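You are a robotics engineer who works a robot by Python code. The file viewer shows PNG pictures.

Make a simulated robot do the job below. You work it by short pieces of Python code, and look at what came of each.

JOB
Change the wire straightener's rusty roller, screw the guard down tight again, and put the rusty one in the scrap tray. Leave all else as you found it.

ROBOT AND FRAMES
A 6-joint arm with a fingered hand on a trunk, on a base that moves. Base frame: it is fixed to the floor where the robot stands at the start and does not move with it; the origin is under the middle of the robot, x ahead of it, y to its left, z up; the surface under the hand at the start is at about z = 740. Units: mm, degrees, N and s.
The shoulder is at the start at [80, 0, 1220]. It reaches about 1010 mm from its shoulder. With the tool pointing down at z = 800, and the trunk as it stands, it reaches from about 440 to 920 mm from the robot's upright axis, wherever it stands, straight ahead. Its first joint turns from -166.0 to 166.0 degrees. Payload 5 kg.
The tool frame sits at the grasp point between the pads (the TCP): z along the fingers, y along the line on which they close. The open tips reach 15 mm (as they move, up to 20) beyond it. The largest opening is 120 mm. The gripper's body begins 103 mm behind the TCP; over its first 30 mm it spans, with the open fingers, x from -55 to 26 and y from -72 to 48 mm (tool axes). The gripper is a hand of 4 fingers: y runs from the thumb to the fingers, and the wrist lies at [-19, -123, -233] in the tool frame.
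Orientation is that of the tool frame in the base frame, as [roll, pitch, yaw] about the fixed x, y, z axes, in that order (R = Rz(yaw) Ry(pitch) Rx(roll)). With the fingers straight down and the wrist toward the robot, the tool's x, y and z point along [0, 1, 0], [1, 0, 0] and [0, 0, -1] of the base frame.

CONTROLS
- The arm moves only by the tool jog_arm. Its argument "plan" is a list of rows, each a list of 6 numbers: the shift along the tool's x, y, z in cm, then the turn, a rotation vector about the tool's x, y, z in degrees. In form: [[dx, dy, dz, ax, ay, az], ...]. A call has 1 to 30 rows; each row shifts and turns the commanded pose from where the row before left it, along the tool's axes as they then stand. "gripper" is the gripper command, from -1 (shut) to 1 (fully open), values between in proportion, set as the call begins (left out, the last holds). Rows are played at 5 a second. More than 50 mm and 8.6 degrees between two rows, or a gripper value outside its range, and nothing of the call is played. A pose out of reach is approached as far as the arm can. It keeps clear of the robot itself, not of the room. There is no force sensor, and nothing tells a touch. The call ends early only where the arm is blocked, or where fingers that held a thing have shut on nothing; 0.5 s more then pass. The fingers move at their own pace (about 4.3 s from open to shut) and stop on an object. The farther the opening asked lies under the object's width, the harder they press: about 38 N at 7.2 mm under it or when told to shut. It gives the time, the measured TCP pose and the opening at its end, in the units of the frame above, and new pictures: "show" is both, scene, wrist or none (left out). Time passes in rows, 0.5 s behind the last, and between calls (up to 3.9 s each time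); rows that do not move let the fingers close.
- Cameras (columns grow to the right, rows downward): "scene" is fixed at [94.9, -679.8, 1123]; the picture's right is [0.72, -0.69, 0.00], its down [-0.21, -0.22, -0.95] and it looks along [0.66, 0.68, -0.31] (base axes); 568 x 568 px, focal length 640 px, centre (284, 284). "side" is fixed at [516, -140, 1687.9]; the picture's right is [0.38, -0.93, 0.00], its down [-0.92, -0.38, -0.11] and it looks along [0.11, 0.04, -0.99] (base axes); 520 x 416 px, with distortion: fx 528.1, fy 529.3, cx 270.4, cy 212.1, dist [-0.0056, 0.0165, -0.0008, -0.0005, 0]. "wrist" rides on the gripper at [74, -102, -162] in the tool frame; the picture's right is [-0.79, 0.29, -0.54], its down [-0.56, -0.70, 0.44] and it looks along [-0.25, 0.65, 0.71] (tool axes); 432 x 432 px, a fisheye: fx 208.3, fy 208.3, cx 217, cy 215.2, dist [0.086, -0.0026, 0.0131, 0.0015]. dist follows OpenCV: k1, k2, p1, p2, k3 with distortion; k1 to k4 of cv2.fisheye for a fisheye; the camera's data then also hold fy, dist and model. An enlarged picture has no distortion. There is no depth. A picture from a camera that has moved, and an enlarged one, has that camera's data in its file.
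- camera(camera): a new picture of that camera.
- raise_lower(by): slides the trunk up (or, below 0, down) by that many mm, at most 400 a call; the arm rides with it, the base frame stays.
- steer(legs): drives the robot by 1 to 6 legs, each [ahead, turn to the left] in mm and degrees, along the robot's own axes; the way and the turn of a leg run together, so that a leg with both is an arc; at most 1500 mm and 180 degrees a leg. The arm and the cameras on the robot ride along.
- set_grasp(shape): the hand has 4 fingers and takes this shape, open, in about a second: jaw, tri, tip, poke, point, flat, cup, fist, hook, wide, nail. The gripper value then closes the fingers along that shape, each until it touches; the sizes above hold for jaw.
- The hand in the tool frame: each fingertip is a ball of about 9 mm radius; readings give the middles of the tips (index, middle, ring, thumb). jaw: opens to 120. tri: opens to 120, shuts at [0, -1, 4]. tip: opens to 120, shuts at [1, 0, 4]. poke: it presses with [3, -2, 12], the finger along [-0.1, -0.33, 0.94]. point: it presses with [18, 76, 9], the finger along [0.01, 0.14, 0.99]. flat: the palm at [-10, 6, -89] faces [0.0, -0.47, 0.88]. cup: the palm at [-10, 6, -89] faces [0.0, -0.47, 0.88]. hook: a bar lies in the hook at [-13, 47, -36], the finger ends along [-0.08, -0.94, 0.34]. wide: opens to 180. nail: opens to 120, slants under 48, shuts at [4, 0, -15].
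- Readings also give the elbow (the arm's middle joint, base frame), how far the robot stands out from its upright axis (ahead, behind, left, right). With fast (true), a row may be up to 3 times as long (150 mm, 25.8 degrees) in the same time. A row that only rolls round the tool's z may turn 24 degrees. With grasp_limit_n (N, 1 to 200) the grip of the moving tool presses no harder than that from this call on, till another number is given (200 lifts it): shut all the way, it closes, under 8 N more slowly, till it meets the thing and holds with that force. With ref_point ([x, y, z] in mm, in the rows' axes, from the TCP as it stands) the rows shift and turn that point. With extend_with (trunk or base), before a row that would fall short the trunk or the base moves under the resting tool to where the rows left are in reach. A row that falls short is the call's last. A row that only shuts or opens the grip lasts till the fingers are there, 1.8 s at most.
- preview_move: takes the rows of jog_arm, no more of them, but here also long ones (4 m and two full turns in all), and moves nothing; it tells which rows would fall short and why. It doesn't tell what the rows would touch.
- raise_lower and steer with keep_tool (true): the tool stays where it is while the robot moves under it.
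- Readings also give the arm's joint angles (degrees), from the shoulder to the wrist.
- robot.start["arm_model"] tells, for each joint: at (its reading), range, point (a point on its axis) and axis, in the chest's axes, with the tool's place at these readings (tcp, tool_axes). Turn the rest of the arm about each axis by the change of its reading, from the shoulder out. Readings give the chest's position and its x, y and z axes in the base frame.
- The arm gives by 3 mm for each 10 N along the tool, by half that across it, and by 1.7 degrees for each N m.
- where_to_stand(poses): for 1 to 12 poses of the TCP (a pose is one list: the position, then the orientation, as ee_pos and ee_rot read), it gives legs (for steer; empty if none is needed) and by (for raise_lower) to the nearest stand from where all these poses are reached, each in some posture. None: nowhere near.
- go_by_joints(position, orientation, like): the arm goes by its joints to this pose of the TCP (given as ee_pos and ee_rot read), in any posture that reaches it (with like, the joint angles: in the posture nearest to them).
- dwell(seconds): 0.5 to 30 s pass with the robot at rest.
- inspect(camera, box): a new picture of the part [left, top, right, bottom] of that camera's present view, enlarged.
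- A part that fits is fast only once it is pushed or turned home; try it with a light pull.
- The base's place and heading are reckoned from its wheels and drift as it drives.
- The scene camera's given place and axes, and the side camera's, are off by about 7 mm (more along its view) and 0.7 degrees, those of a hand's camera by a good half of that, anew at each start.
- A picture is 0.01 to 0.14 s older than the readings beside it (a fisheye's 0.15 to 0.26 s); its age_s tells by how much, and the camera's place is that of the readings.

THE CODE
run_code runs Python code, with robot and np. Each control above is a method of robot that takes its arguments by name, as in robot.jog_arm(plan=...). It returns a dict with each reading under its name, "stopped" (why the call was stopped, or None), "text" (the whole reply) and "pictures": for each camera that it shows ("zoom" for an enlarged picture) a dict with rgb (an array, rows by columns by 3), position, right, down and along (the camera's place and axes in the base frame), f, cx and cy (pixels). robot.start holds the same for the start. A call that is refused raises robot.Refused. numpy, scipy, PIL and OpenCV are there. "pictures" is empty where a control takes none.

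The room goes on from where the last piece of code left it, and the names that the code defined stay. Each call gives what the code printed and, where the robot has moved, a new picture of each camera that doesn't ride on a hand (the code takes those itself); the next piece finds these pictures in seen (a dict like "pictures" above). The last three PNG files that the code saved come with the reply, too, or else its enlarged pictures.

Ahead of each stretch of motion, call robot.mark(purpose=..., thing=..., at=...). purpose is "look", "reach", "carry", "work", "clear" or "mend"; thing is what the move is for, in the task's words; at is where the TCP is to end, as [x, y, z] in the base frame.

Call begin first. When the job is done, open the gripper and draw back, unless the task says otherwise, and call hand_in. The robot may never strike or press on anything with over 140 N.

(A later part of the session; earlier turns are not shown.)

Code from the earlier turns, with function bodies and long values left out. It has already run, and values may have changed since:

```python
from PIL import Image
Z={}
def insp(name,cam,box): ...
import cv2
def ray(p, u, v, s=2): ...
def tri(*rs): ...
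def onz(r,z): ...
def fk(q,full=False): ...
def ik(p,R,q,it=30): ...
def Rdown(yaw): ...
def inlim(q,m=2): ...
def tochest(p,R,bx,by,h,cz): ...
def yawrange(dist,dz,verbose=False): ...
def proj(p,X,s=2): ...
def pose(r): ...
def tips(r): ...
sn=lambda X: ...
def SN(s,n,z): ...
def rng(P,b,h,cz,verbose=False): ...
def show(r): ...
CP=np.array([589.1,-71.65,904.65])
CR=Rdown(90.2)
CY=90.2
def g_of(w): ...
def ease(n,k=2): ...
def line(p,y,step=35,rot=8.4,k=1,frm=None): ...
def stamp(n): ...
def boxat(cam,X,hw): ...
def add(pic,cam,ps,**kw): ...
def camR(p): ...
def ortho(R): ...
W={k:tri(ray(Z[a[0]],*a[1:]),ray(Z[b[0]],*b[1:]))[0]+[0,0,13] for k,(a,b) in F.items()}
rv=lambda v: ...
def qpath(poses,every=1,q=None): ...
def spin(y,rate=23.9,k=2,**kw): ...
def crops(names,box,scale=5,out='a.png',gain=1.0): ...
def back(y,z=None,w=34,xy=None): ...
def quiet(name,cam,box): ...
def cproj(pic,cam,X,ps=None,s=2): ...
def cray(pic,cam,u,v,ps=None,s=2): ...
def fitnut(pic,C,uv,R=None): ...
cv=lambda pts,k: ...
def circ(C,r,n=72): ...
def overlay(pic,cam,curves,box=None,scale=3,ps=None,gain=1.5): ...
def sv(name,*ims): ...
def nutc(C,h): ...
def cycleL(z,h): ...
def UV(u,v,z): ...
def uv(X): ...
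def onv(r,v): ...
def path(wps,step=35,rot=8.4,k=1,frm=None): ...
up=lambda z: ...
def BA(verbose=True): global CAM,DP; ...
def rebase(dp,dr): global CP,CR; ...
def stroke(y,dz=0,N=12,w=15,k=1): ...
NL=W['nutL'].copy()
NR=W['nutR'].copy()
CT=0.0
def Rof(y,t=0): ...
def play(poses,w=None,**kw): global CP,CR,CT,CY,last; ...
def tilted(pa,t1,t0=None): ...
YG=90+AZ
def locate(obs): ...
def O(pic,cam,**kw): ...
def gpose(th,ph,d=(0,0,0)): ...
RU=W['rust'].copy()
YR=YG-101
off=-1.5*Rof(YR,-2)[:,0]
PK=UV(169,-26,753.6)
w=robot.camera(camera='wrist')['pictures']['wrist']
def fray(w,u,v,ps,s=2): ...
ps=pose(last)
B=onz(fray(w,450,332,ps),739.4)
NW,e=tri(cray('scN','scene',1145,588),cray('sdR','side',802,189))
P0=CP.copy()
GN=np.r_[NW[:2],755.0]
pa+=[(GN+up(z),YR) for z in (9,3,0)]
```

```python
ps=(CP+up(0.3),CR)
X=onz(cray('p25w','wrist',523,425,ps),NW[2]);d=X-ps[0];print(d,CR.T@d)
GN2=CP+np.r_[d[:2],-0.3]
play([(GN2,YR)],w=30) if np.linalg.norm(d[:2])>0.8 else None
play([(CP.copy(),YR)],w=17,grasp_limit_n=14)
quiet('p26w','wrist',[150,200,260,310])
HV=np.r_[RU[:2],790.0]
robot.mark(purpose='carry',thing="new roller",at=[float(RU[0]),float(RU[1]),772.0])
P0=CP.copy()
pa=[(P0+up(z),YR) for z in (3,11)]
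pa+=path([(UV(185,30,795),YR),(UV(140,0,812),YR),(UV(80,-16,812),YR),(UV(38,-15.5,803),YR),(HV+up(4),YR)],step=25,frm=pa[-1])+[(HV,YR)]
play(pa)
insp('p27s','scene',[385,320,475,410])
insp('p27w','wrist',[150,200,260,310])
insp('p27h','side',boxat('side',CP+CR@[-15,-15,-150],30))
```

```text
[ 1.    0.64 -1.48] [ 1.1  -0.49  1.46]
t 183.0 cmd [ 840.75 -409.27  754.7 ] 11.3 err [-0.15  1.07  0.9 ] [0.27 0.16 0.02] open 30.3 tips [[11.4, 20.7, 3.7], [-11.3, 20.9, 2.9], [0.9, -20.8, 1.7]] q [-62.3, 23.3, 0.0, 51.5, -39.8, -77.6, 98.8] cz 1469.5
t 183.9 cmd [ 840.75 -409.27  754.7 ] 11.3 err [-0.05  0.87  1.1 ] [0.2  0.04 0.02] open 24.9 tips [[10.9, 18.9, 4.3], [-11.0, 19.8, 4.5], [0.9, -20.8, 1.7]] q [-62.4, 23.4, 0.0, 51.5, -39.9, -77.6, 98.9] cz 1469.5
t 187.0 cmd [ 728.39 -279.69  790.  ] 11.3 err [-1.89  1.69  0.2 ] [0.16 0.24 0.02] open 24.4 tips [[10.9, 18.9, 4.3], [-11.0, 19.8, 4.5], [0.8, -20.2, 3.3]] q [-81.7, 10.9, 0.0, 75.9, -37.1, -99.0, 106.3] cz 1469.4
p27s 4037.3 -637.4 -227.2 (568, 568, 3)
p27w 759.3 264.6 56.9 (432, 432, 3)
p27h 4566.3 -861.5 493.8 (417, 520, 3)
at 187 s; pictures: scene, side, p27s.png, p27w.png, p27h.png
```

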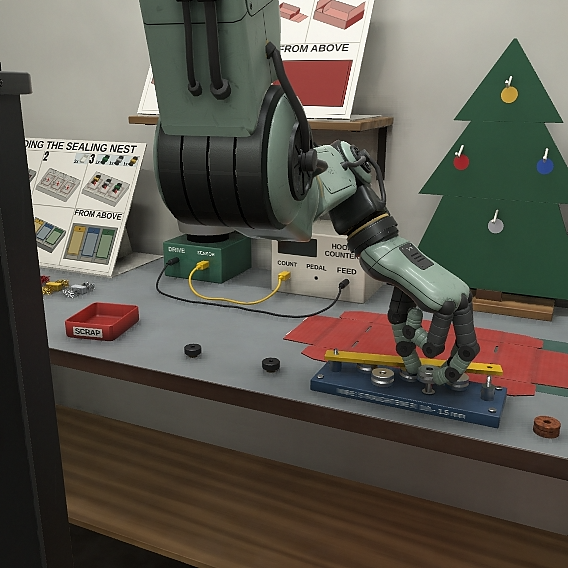

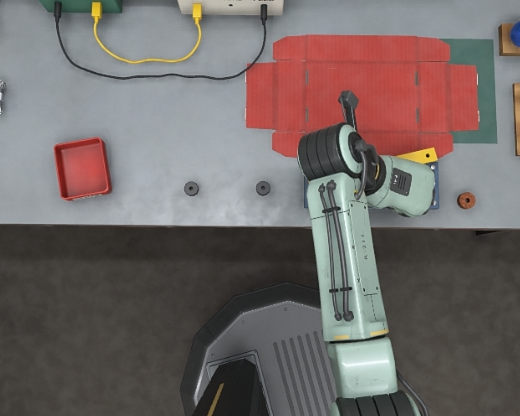

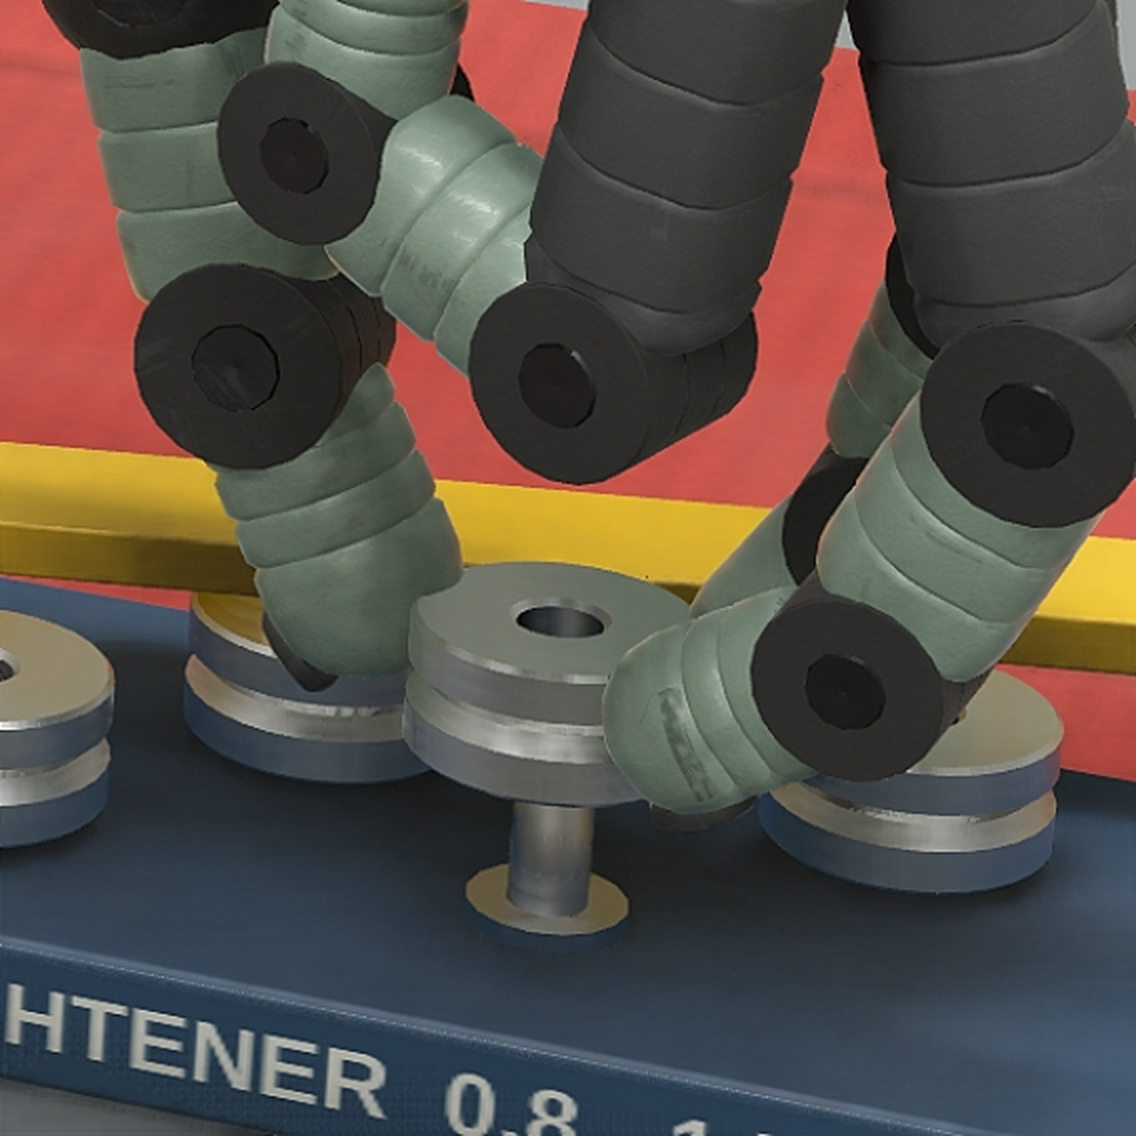

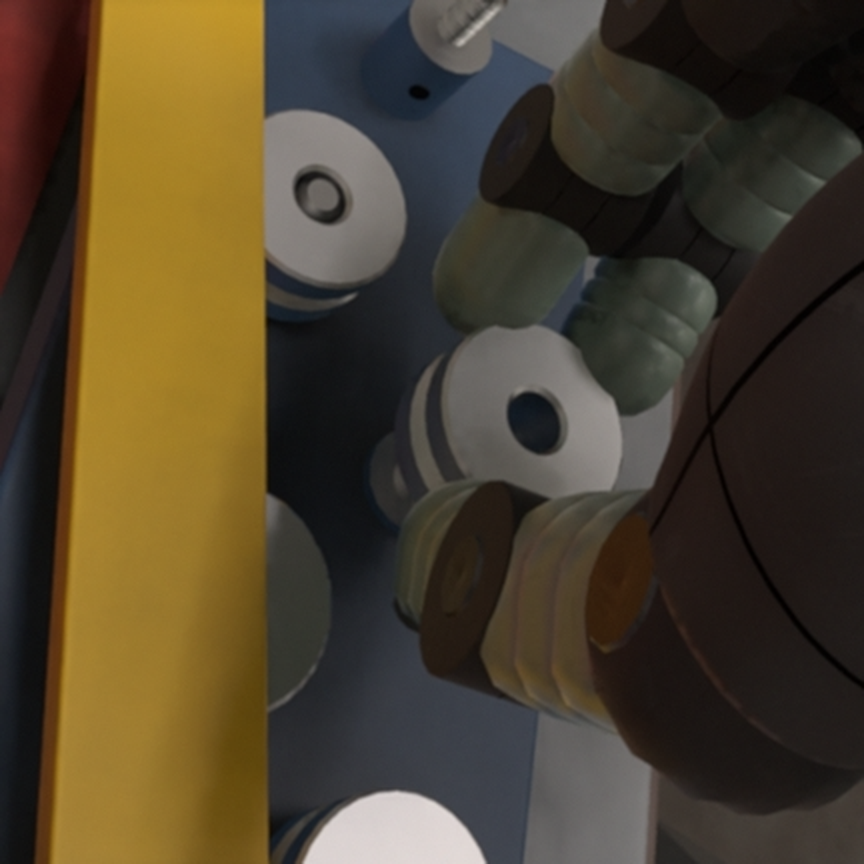

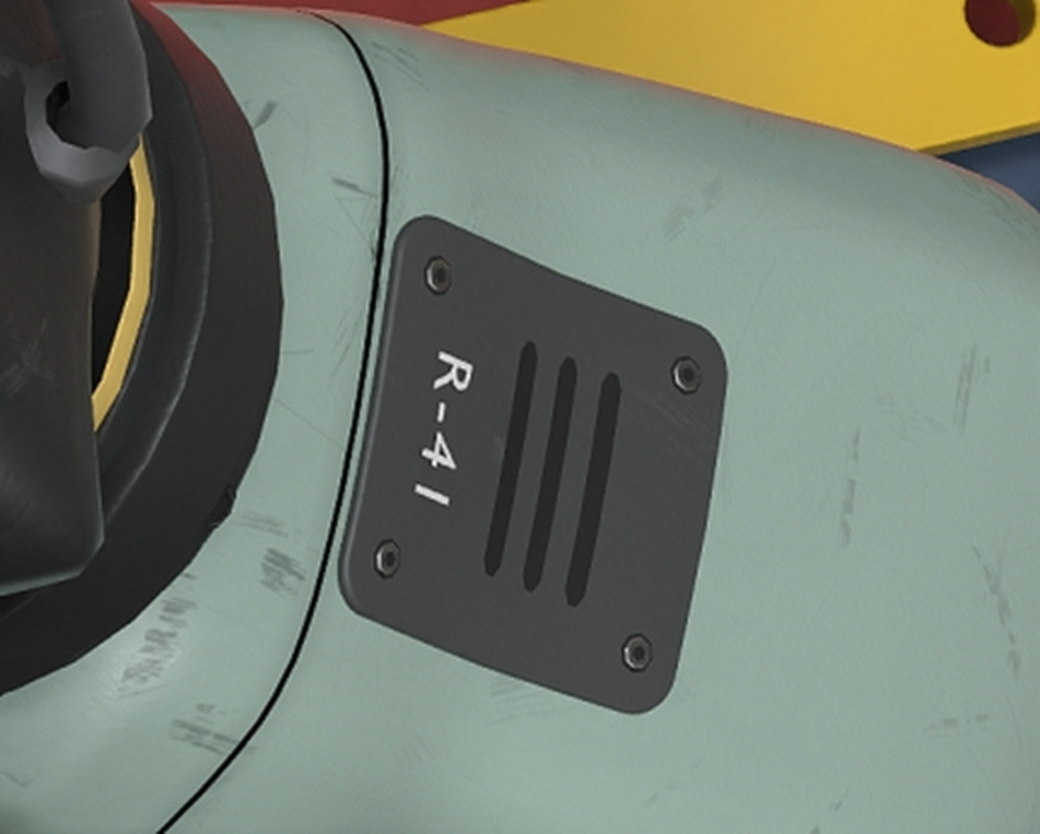

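```python
x,ps=locate(O('p27h','side',HA=(687,374),HB=(638,652),HC=(439,274),HD=(388,558))+O('p27w','wrist',rBR=(320,192)))
X,e=tri(cray('p27s','scene',561,618),cray('p27w','wrist',536,420,ps));print(X,e,'to pin',RU-X,'in tool',ps[1].T@(X-ps[0]))
def rollc(N): return [circ(N,13.3),circ(N,4.9),circ(N-[0,0,13.4],14)]
sv('a.png',overlay('p27s','scene',rollc(X),(180,250,380,480),4),overlay('p27w','wrist',rollc(X)+[circ(RU-up(14.5),7.5)],(160,110,360,340),4,ps))
```

```text
HA 0.08   HB 0.04   HC 0.02   HD 0.04   rBR 0.09
offset [-1.41  2.3   0.29  0.03  0.15  0.01] reading [-1.89  1.69  0.2   0.16  0.24  0.02]
[ 726.76 -279.45  788.35] [np.float64(0.27152748593994824), np.float64(0.27152748593997666)] to pin [  1.64  -0.24 -17.05] in tool [-0.62  1.91  2.  ]
at 187 s; pictures: a.png
```

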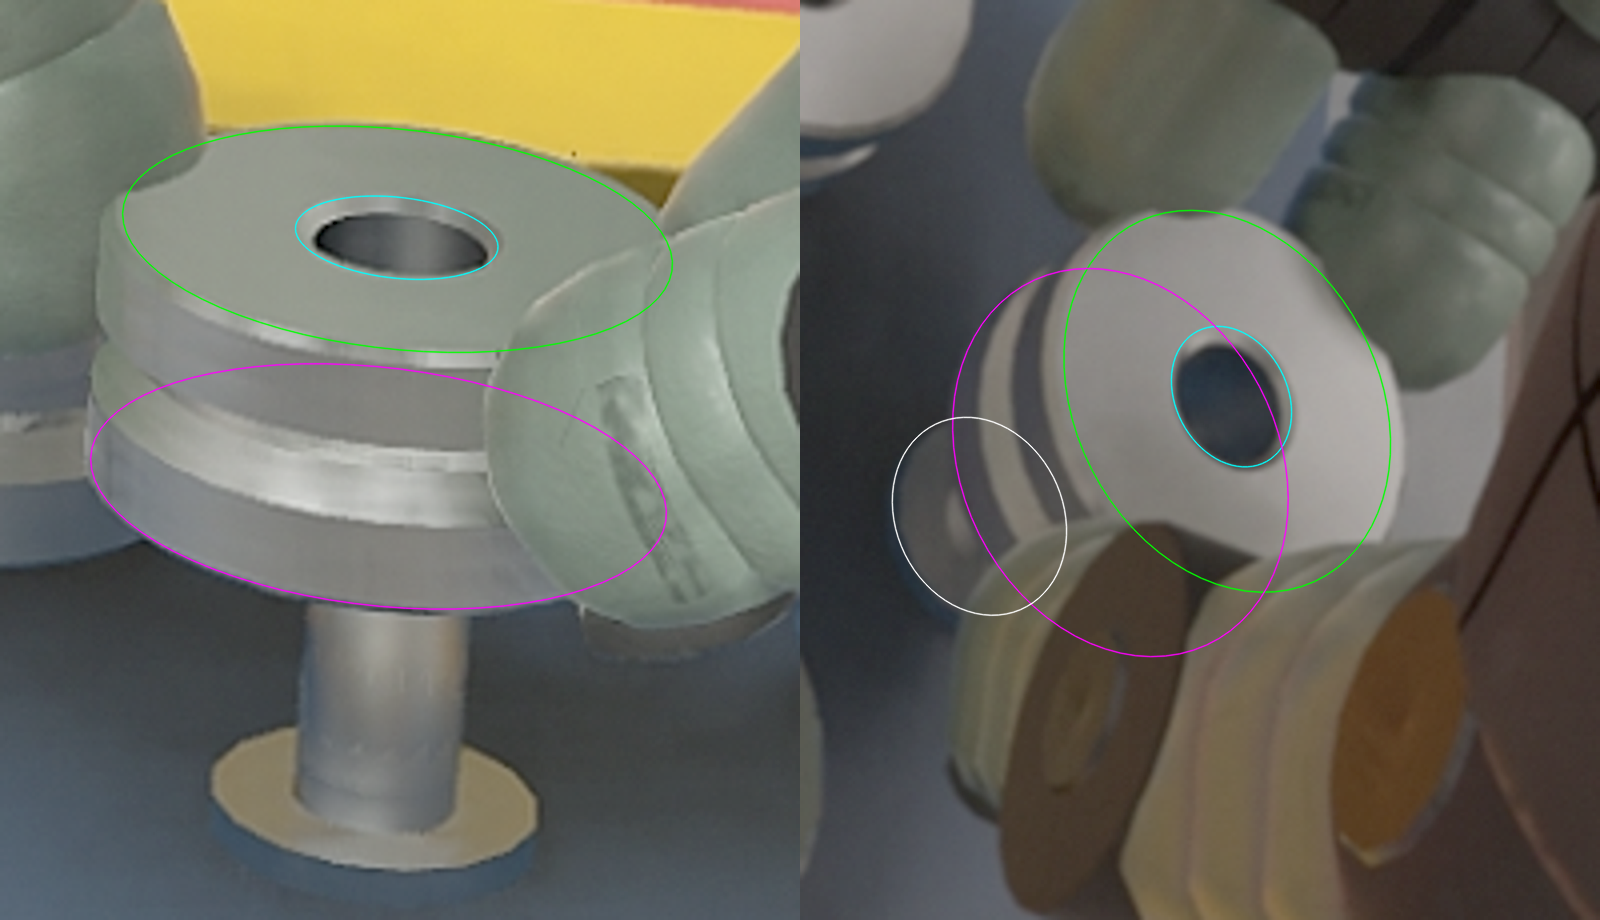

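```python
T=CP+np.array([1.6,-0.4,0])
play([(T+up(z),YR) for z in (-0.7,-2.5,-5,-8,-11.5,-15,-17,-17.8)])
insp('p28s','scene',[385,335,475,425])
insp('p28w','wrist',[150,200,260,310])
```

```text
t 188.8 cmd [ 729.99 -280.09  772.2 ] 11.3 err [-0.19  1.59  1.3 ] [0.26 0.25 0.02] open 24.1 tips [[10.9, 18.9, 4.3], [-11.2, 18.4, 3.3], [0.8, -20.2, 3.3]] q [-81.4, 11.5, 0.0, 72.1, -36.8, -96.2, 107.9] cz 1469.5
p28s 4037.3 -637.4 -321.9 (568, 568, 3)
p28w 759.3 264.6 56.9 (432, 432, 3)
at 189 s; pictures: scene, side, p28s.png, p28w.png
```

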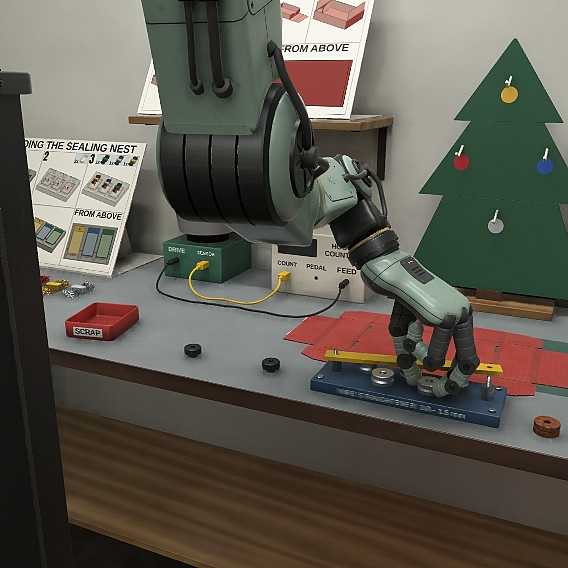

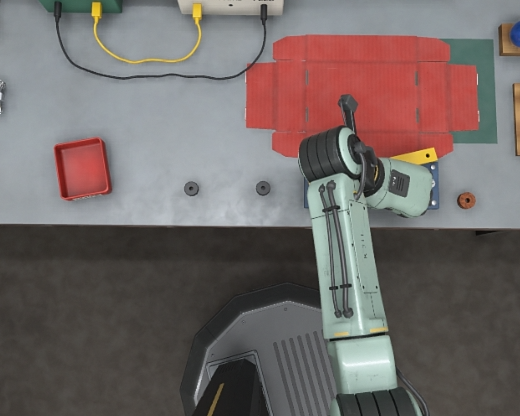

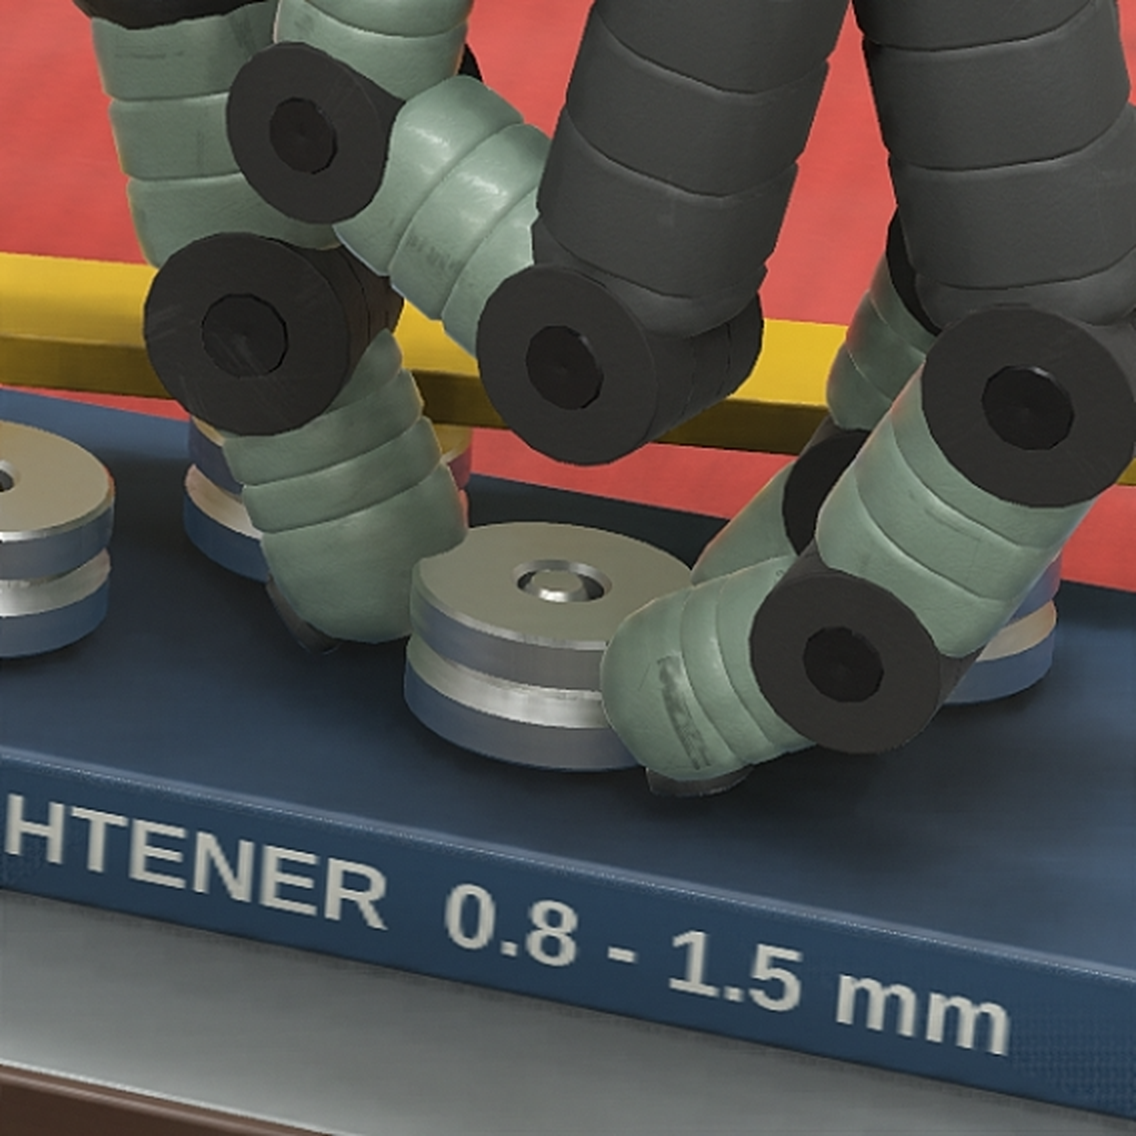

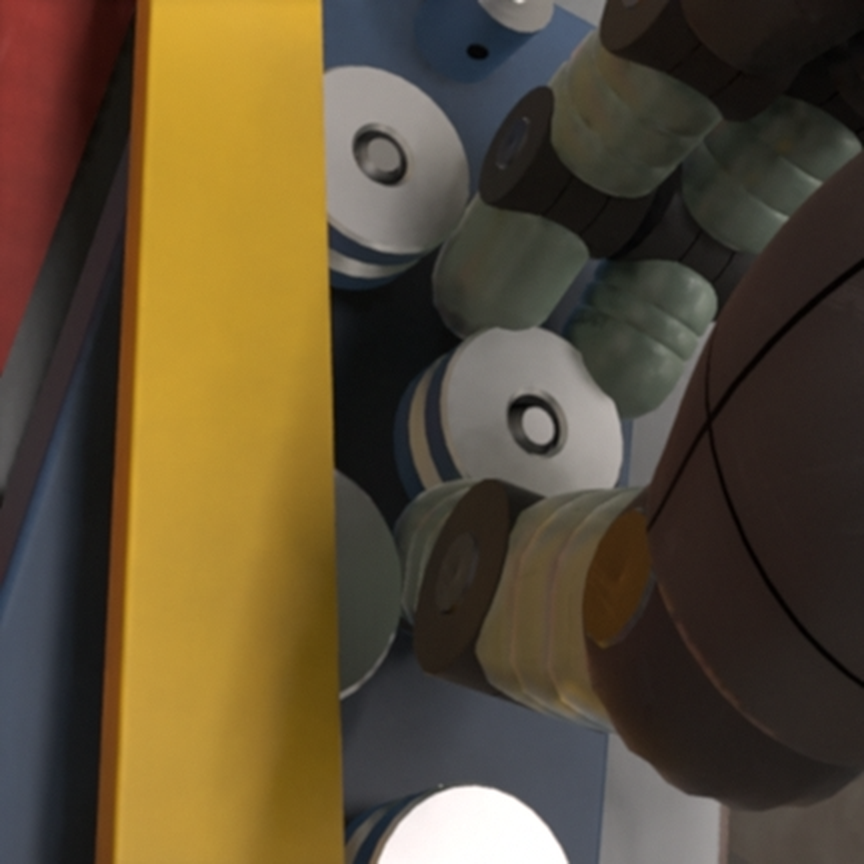

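```python
Hh,e=tri(cray('p25s','scene',147,217),cray('p27h','side',1000,11));print(uv(Hh),e)
PH=np.degrees(np.arctan2(uv(Hh)[1],uv(Hh)[0]+100));print(PH,np.hypot(uv(Hh)[1],uv(Hh)[0]+100))
rebase([-0.6,1.7,0.4],[0.1,0.15,0])
robot.mark(purpose='clear',thing="new roller",at=[float(v) for v in CP+up(26)])
P0=CP.copy()
play([(P0,CY,CT,CR.copy()),(P0+off*0.8+up(2),YR),(P0+off+up(10),YR),(P0+off+up(26),YR)],w=35)
GE=UV(95,0,776.7);PIV=UV(-100,0,775.3)
g0=gpose(-0.45,PH)
robot.mark(purpose='reach',thing="guard's right end",at=[float(v) for v in g0[0]])
pa=path([(UV(42,-6,809),35),(UV(78,36,810),100),(g0[0]+up(20),YG+PH)],step=25)
pa[-1]=(pa[-1][0],YG+PH,-2,g0[3])
play(pa,w=32)
insp('p29s','scene',[365,320,485,440])
insp('p29h','side',boxat('side',CP+CR@[-15,-15,-150],30))
insp('p29w','wrist',[150,195,280,325])
```

```text
[ 95.    48.2  776.82] [np.float64(0.1171179483349678), np.float64(0.11711794833495717)]
13.883479832660221 200.86472792770144
t 190.9 cmd [ 727.92 -278.68  798.6 ] 11.3 err [-0.32 -2.72 -2.3 ] [-0.27 -0.16  0.02] open 34.5 tips [[10.9, 26.0, 4.7], [-11.1, 25.1, 4.1], [1.2, -27.2, 3.9]] q [-81.5, 10.6, 0.0, 77.2, -37.6, -99.6, 105.6] cz 1469.5
t 194.4 cmd [ 807.91 -311.08  795.17] 126.2 err [ 0.09 -2.32  0.33] [-0.42 -0.18 -0.06] open 33.1 tips [[11.4, 25.3, 5.4], [-11.1, 25.1, 4.1], [0.3, -25.6, 2.6]] q [-48.1, 6.7, 0.0, 82.3, 27.8, -60.5, -47.7] cz 1469.5
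p29s 3027.9 -383.4 -170.4 (568, 568, 3)
p29h 4566.3 -1476.2 830.1 (417, 520, 3)
p29w 627.1 222.8 64.3 (432, 432, 3)
at 194 s; pictures: scene, side, p29s.png, p29h.png, p29w.png
```

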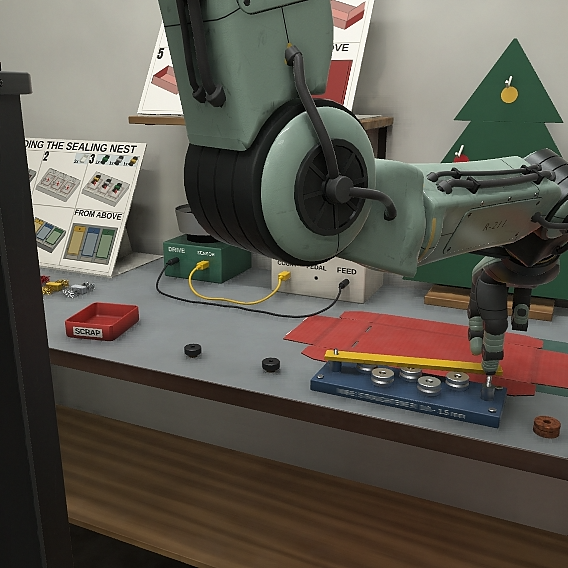

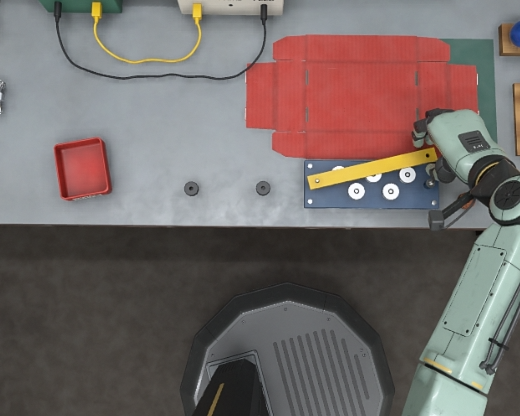

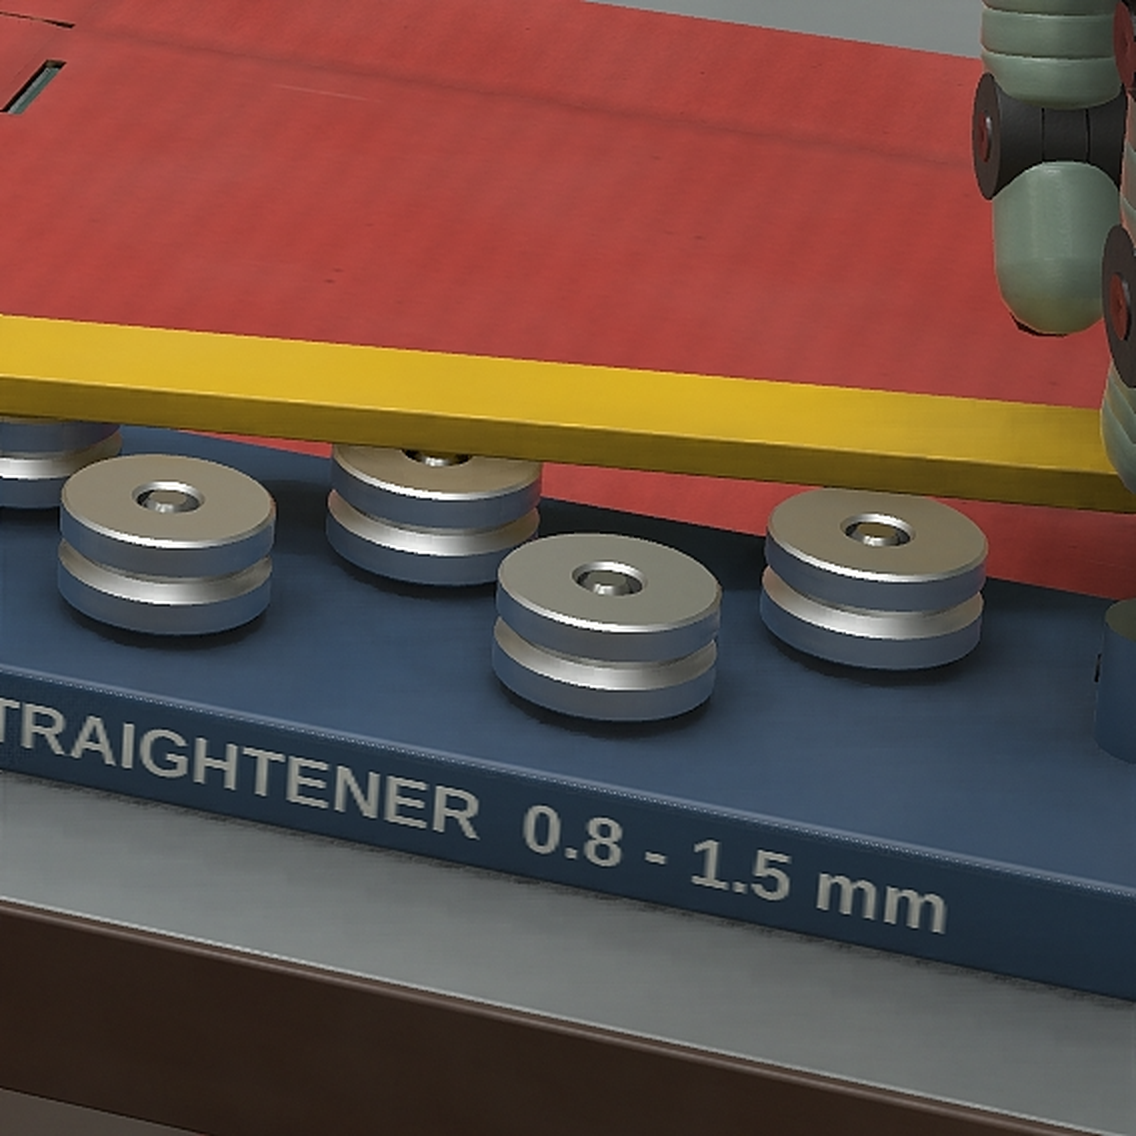

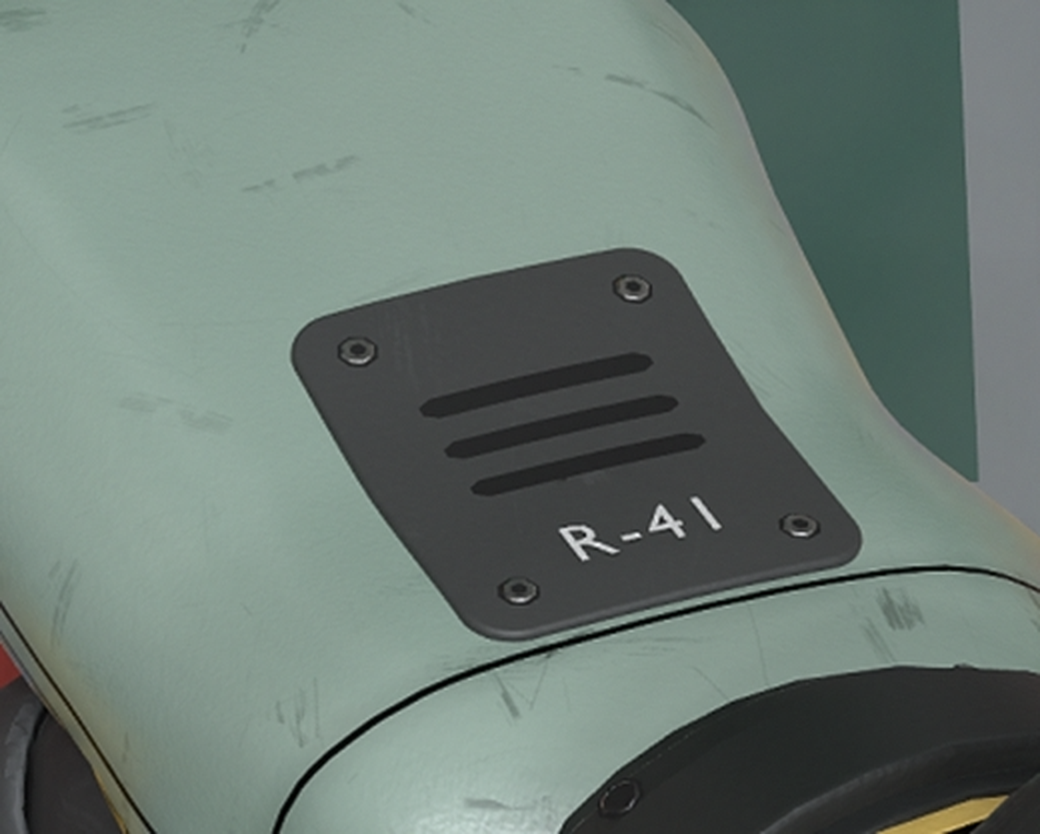

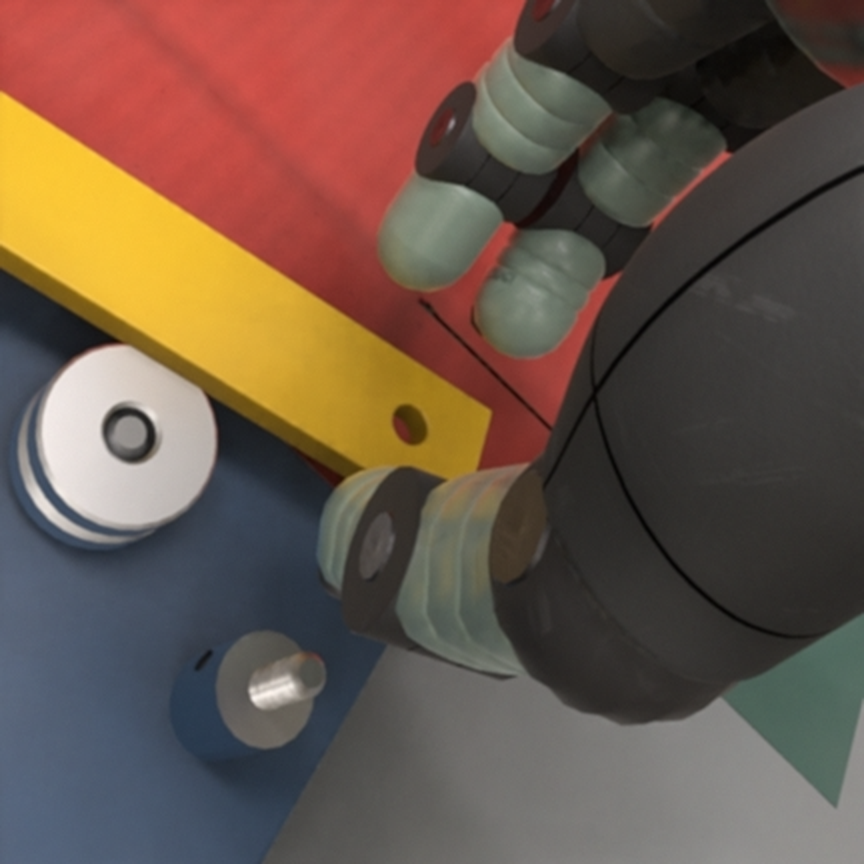

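```python
W['hole']=Hh;W['studR']=np.r_[NR[:2],786.3];W['studL']=np.r_[NL[:2],786.3]
x,ps=locate(O('p29h','side',HA=(358,350),HB=(633,287),HC=(519,589),HD=(800,524))+O('p29w','wrist',rBR=(131,433),hole=(409,424),studR=(311,672)))
rebase(x[:3],0.4*x[3:])
play([(g0[0]+up(z),)+g0[1:] for z in (15,8,2.5,0)])
play([g0,g0],w=14,grasp_limit_n=22)
quiet('p30w','wrist',[150,195,280,325])
robot.mark(purpose='work',thing="guard: swing it back onto the right stud",at=[float(v) for v in GE])
play([gpose(*a) for a in ((0.3,PH),(2.0,PH),(4.5,PH),(6.8,13.2),(7.8,10.5),(7.9,7),(7.9,3.5),(7.5,0.8),(6.2,0),(5.0,0),(4.6,0))])
insp('p31w','wrist',[150,195,280,325])
insp('p31s','scene',[445,330,535,420])
insp('p31h','side',[395,140,485,212])
```

```text
HA 0.23   HB 0.12   HC 0.05   HD 0.03   rBR 0.4   hole 0.35   studR 0.26
offset [ 0.22 -2.18  0.68 -0.28 -0.42 -0.22] reading [ 0.09 -2.32  0.33 -0.42 -0.18 -0.06]
t 195.7 cmd [ 807.91 -311.08  775.17] 126.2 err [ 0.99  0.48 -0.97] [-0.38  0.1  -0.16] open 33.0 tips [[11.4, 25.3, 5.4], [-11.1, 25.1, 4.1], [0.3, -25.6, 2.6]] q [-48.5, 7.4, 0.0, 77.8, 28.5, -57.0, -49.3] cz 1469.2
t 197.4 cmd [ 807.91 -311.08  775.17] 126.2 err [ 0.79  0.28 -1.37] [-0.26 -0.07 -0.06] open 13.0 tips [[10.9, 12.3, 3.4], [-11.7, 8.3, 1.0], [2.5, -1.9, -1.2]] q [-48.4, 7.3, 0.0, 77.8, 28.7, -56.9, -49.4] cz 1469.2
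t 200.0 cmd [ 766.49 -333.4   792.98] 112.3 err [ 1.21  1.9  -1.48] [0.02 0.22 0.21] open 7.4 tips [[11.0, 12.0, 5.2], [-11.6, 11.4, 4.5], [-0.2, -13.2, 3.9]] q [-51.0, -3.2, 0.0, 93.1, 14.1, -53.0, -29.9] cz 1469.2
p31w 627.1 222.8 64.3 (432, 432, 3)
p31s 4037.3 -1016.1 -290.3 (568, 568, 3)
p31h 3042.8 -718.1 415.7 (417, 520, 3)
at 200 s; pictures: scene, side, p31w.png, p31s.png, p31h.png
```

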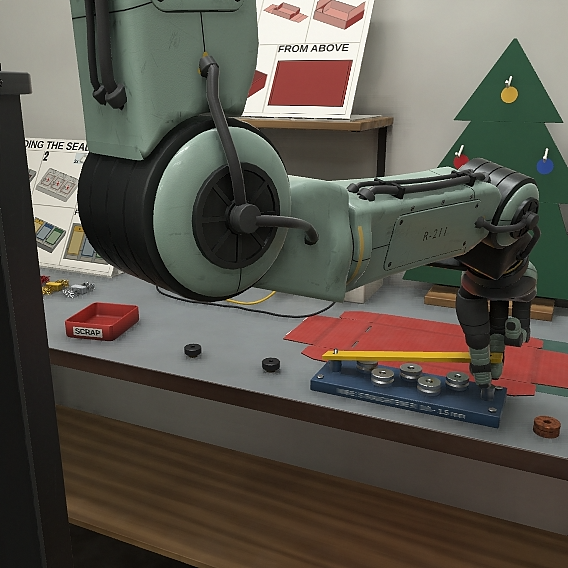

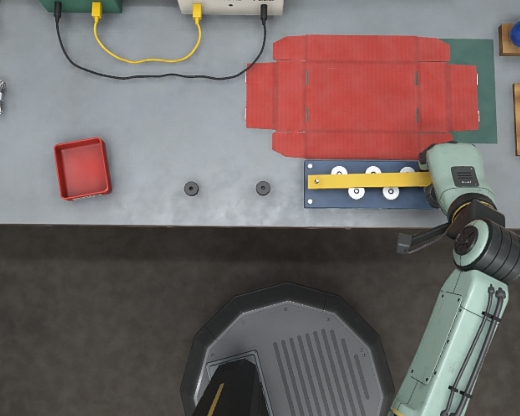

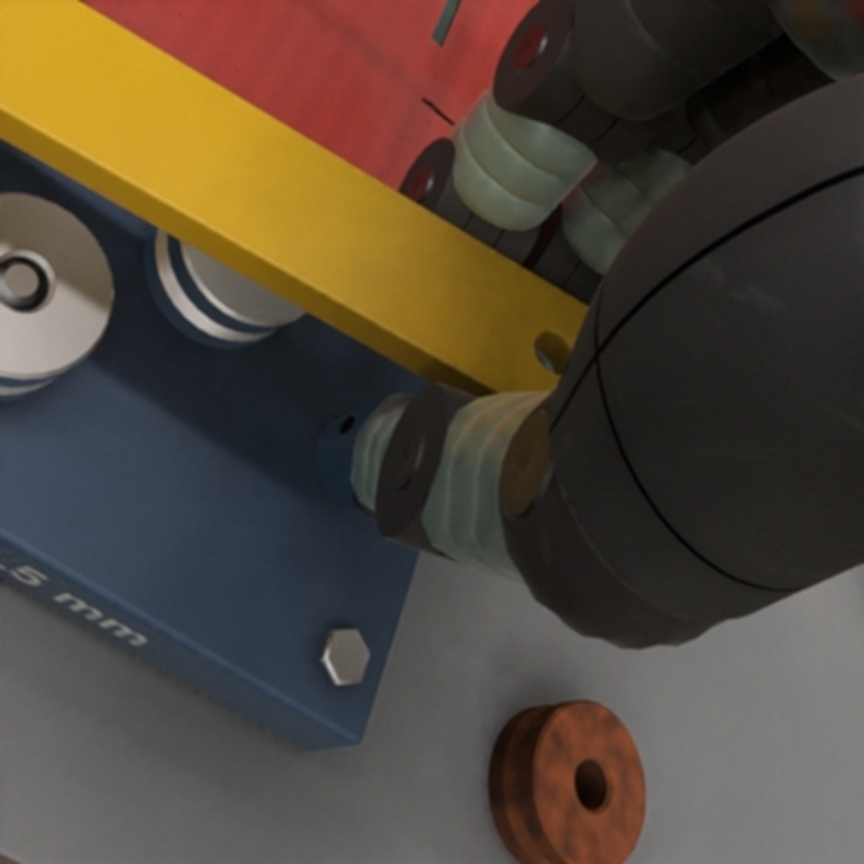

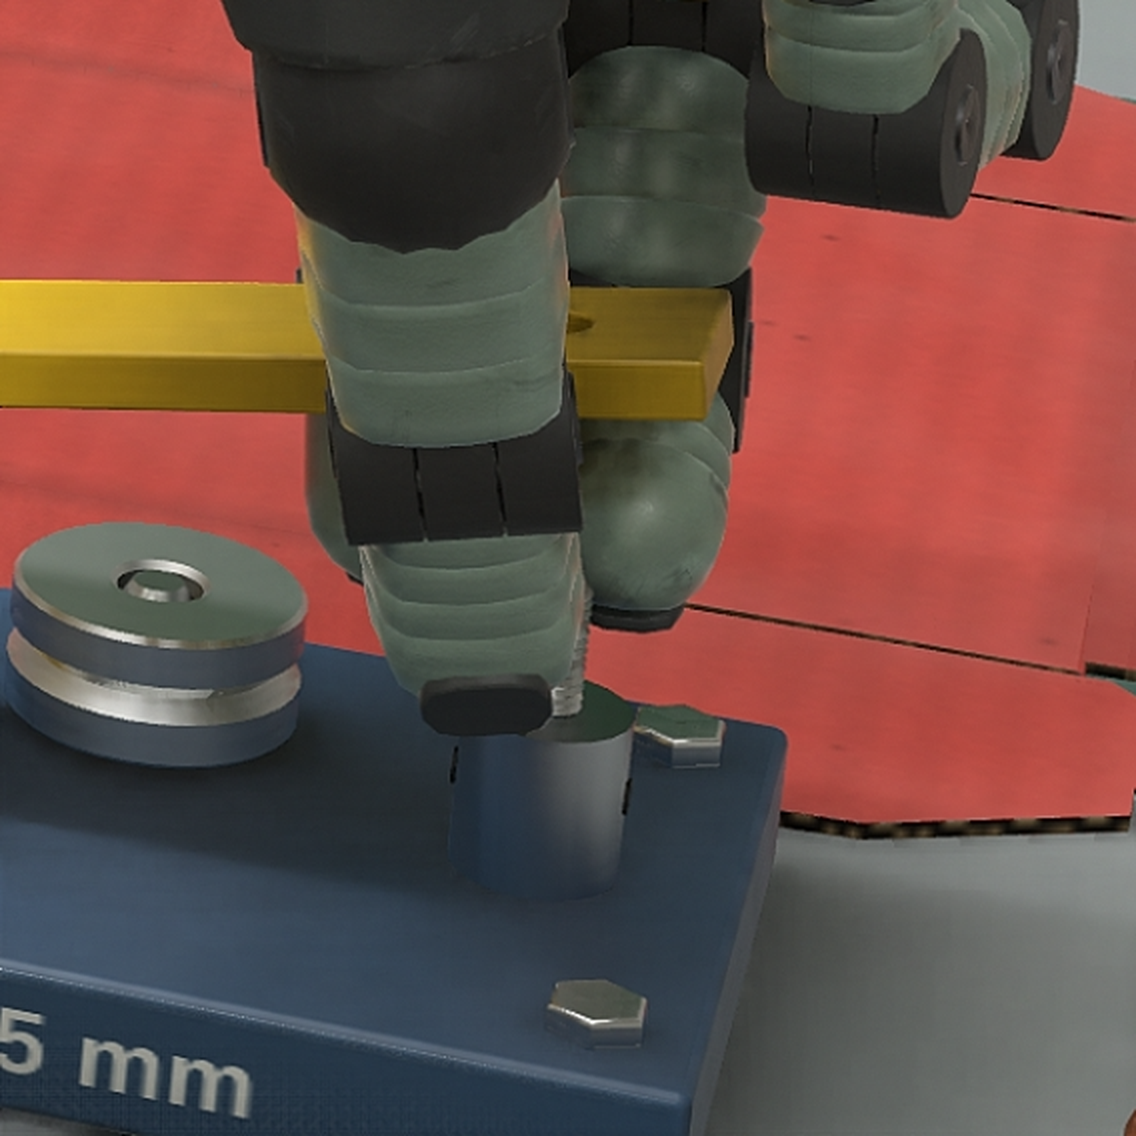

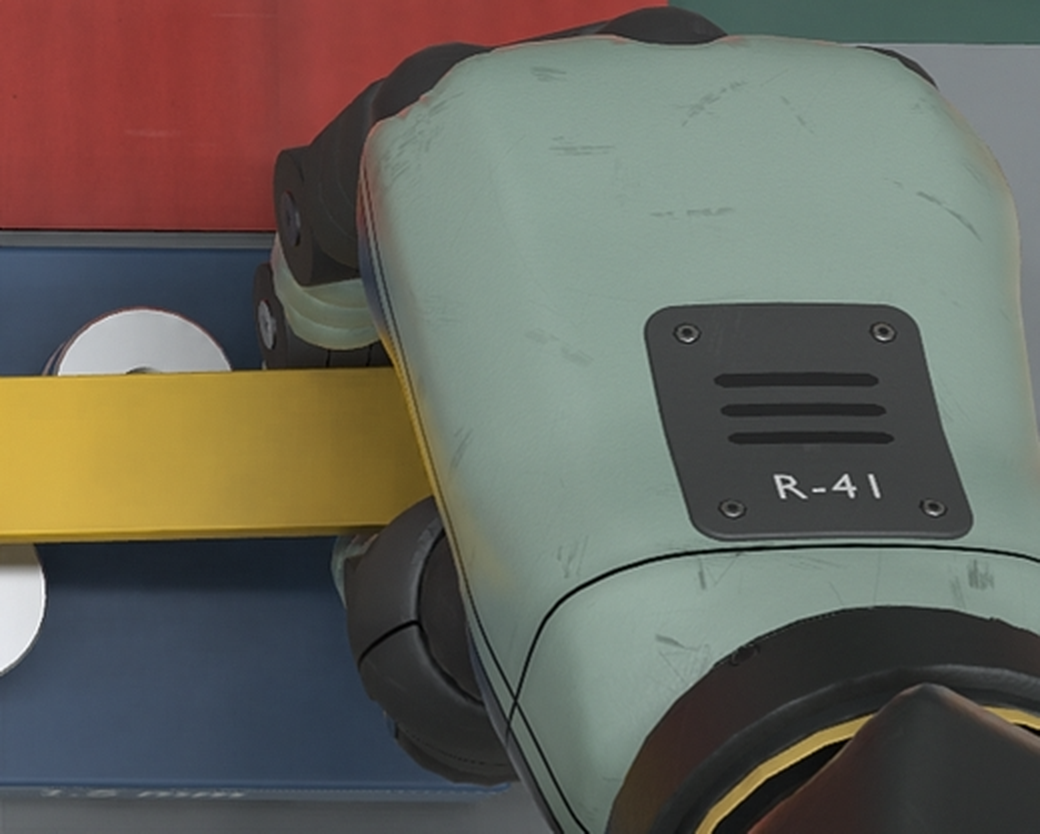

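```python
x,ps=locate(O('p31h','side',HA=(688,332),HB=(884,331),HC=(734,508),HD=(934,507))+O('p31w','wrist',rust=(21,281),boltFR=(346,657)))
print('TCP',uv(ps[0]))
for i in (0,1,3): print(uv(ps[0]+ps[1]@last['fingertips'][i]))
X,e=tri(cray('p31s','scene',555,322),cray('p31w','wrist',554,353,ps));print('hole',uv(X),e,ps[1].T@(X-ps[0]))
insp('p31l','scene',[305,320,385,400])
insp('p31m','side',[298,155,363,207])
crops(['p30w'],(0,0,432,432),2)
```

```text
HA 0.26   HB 0.21   HC 0.1   HD 0.09   rust 0.43   boltFR 0.16
offset [-0.07  1.16 -0.61  0.1  -0.36  0.08] reading [ 1.21  1.9  -1.48  0.02  0.22  0.21]
TCP [ 93.16   0.38 792.36]
[ 82.57  12.57 786.79]
[105.04  11.96 789.29]
[ 93.73 -12.65 787.95]
hole [ 96.86   1.68 812.11] [np.float64(0.22902050435029891), np.float64(0.22902050435029964)] [ -5.29   2.1  -19.32]
p31l 4541.9 -149.1 -255.6 (568, 568, 3)
p31m 4220.0 -220.7 456.5 (417, 520, 3)
at 200 s; pictures: p31l.png, p31m.png, a.png
```

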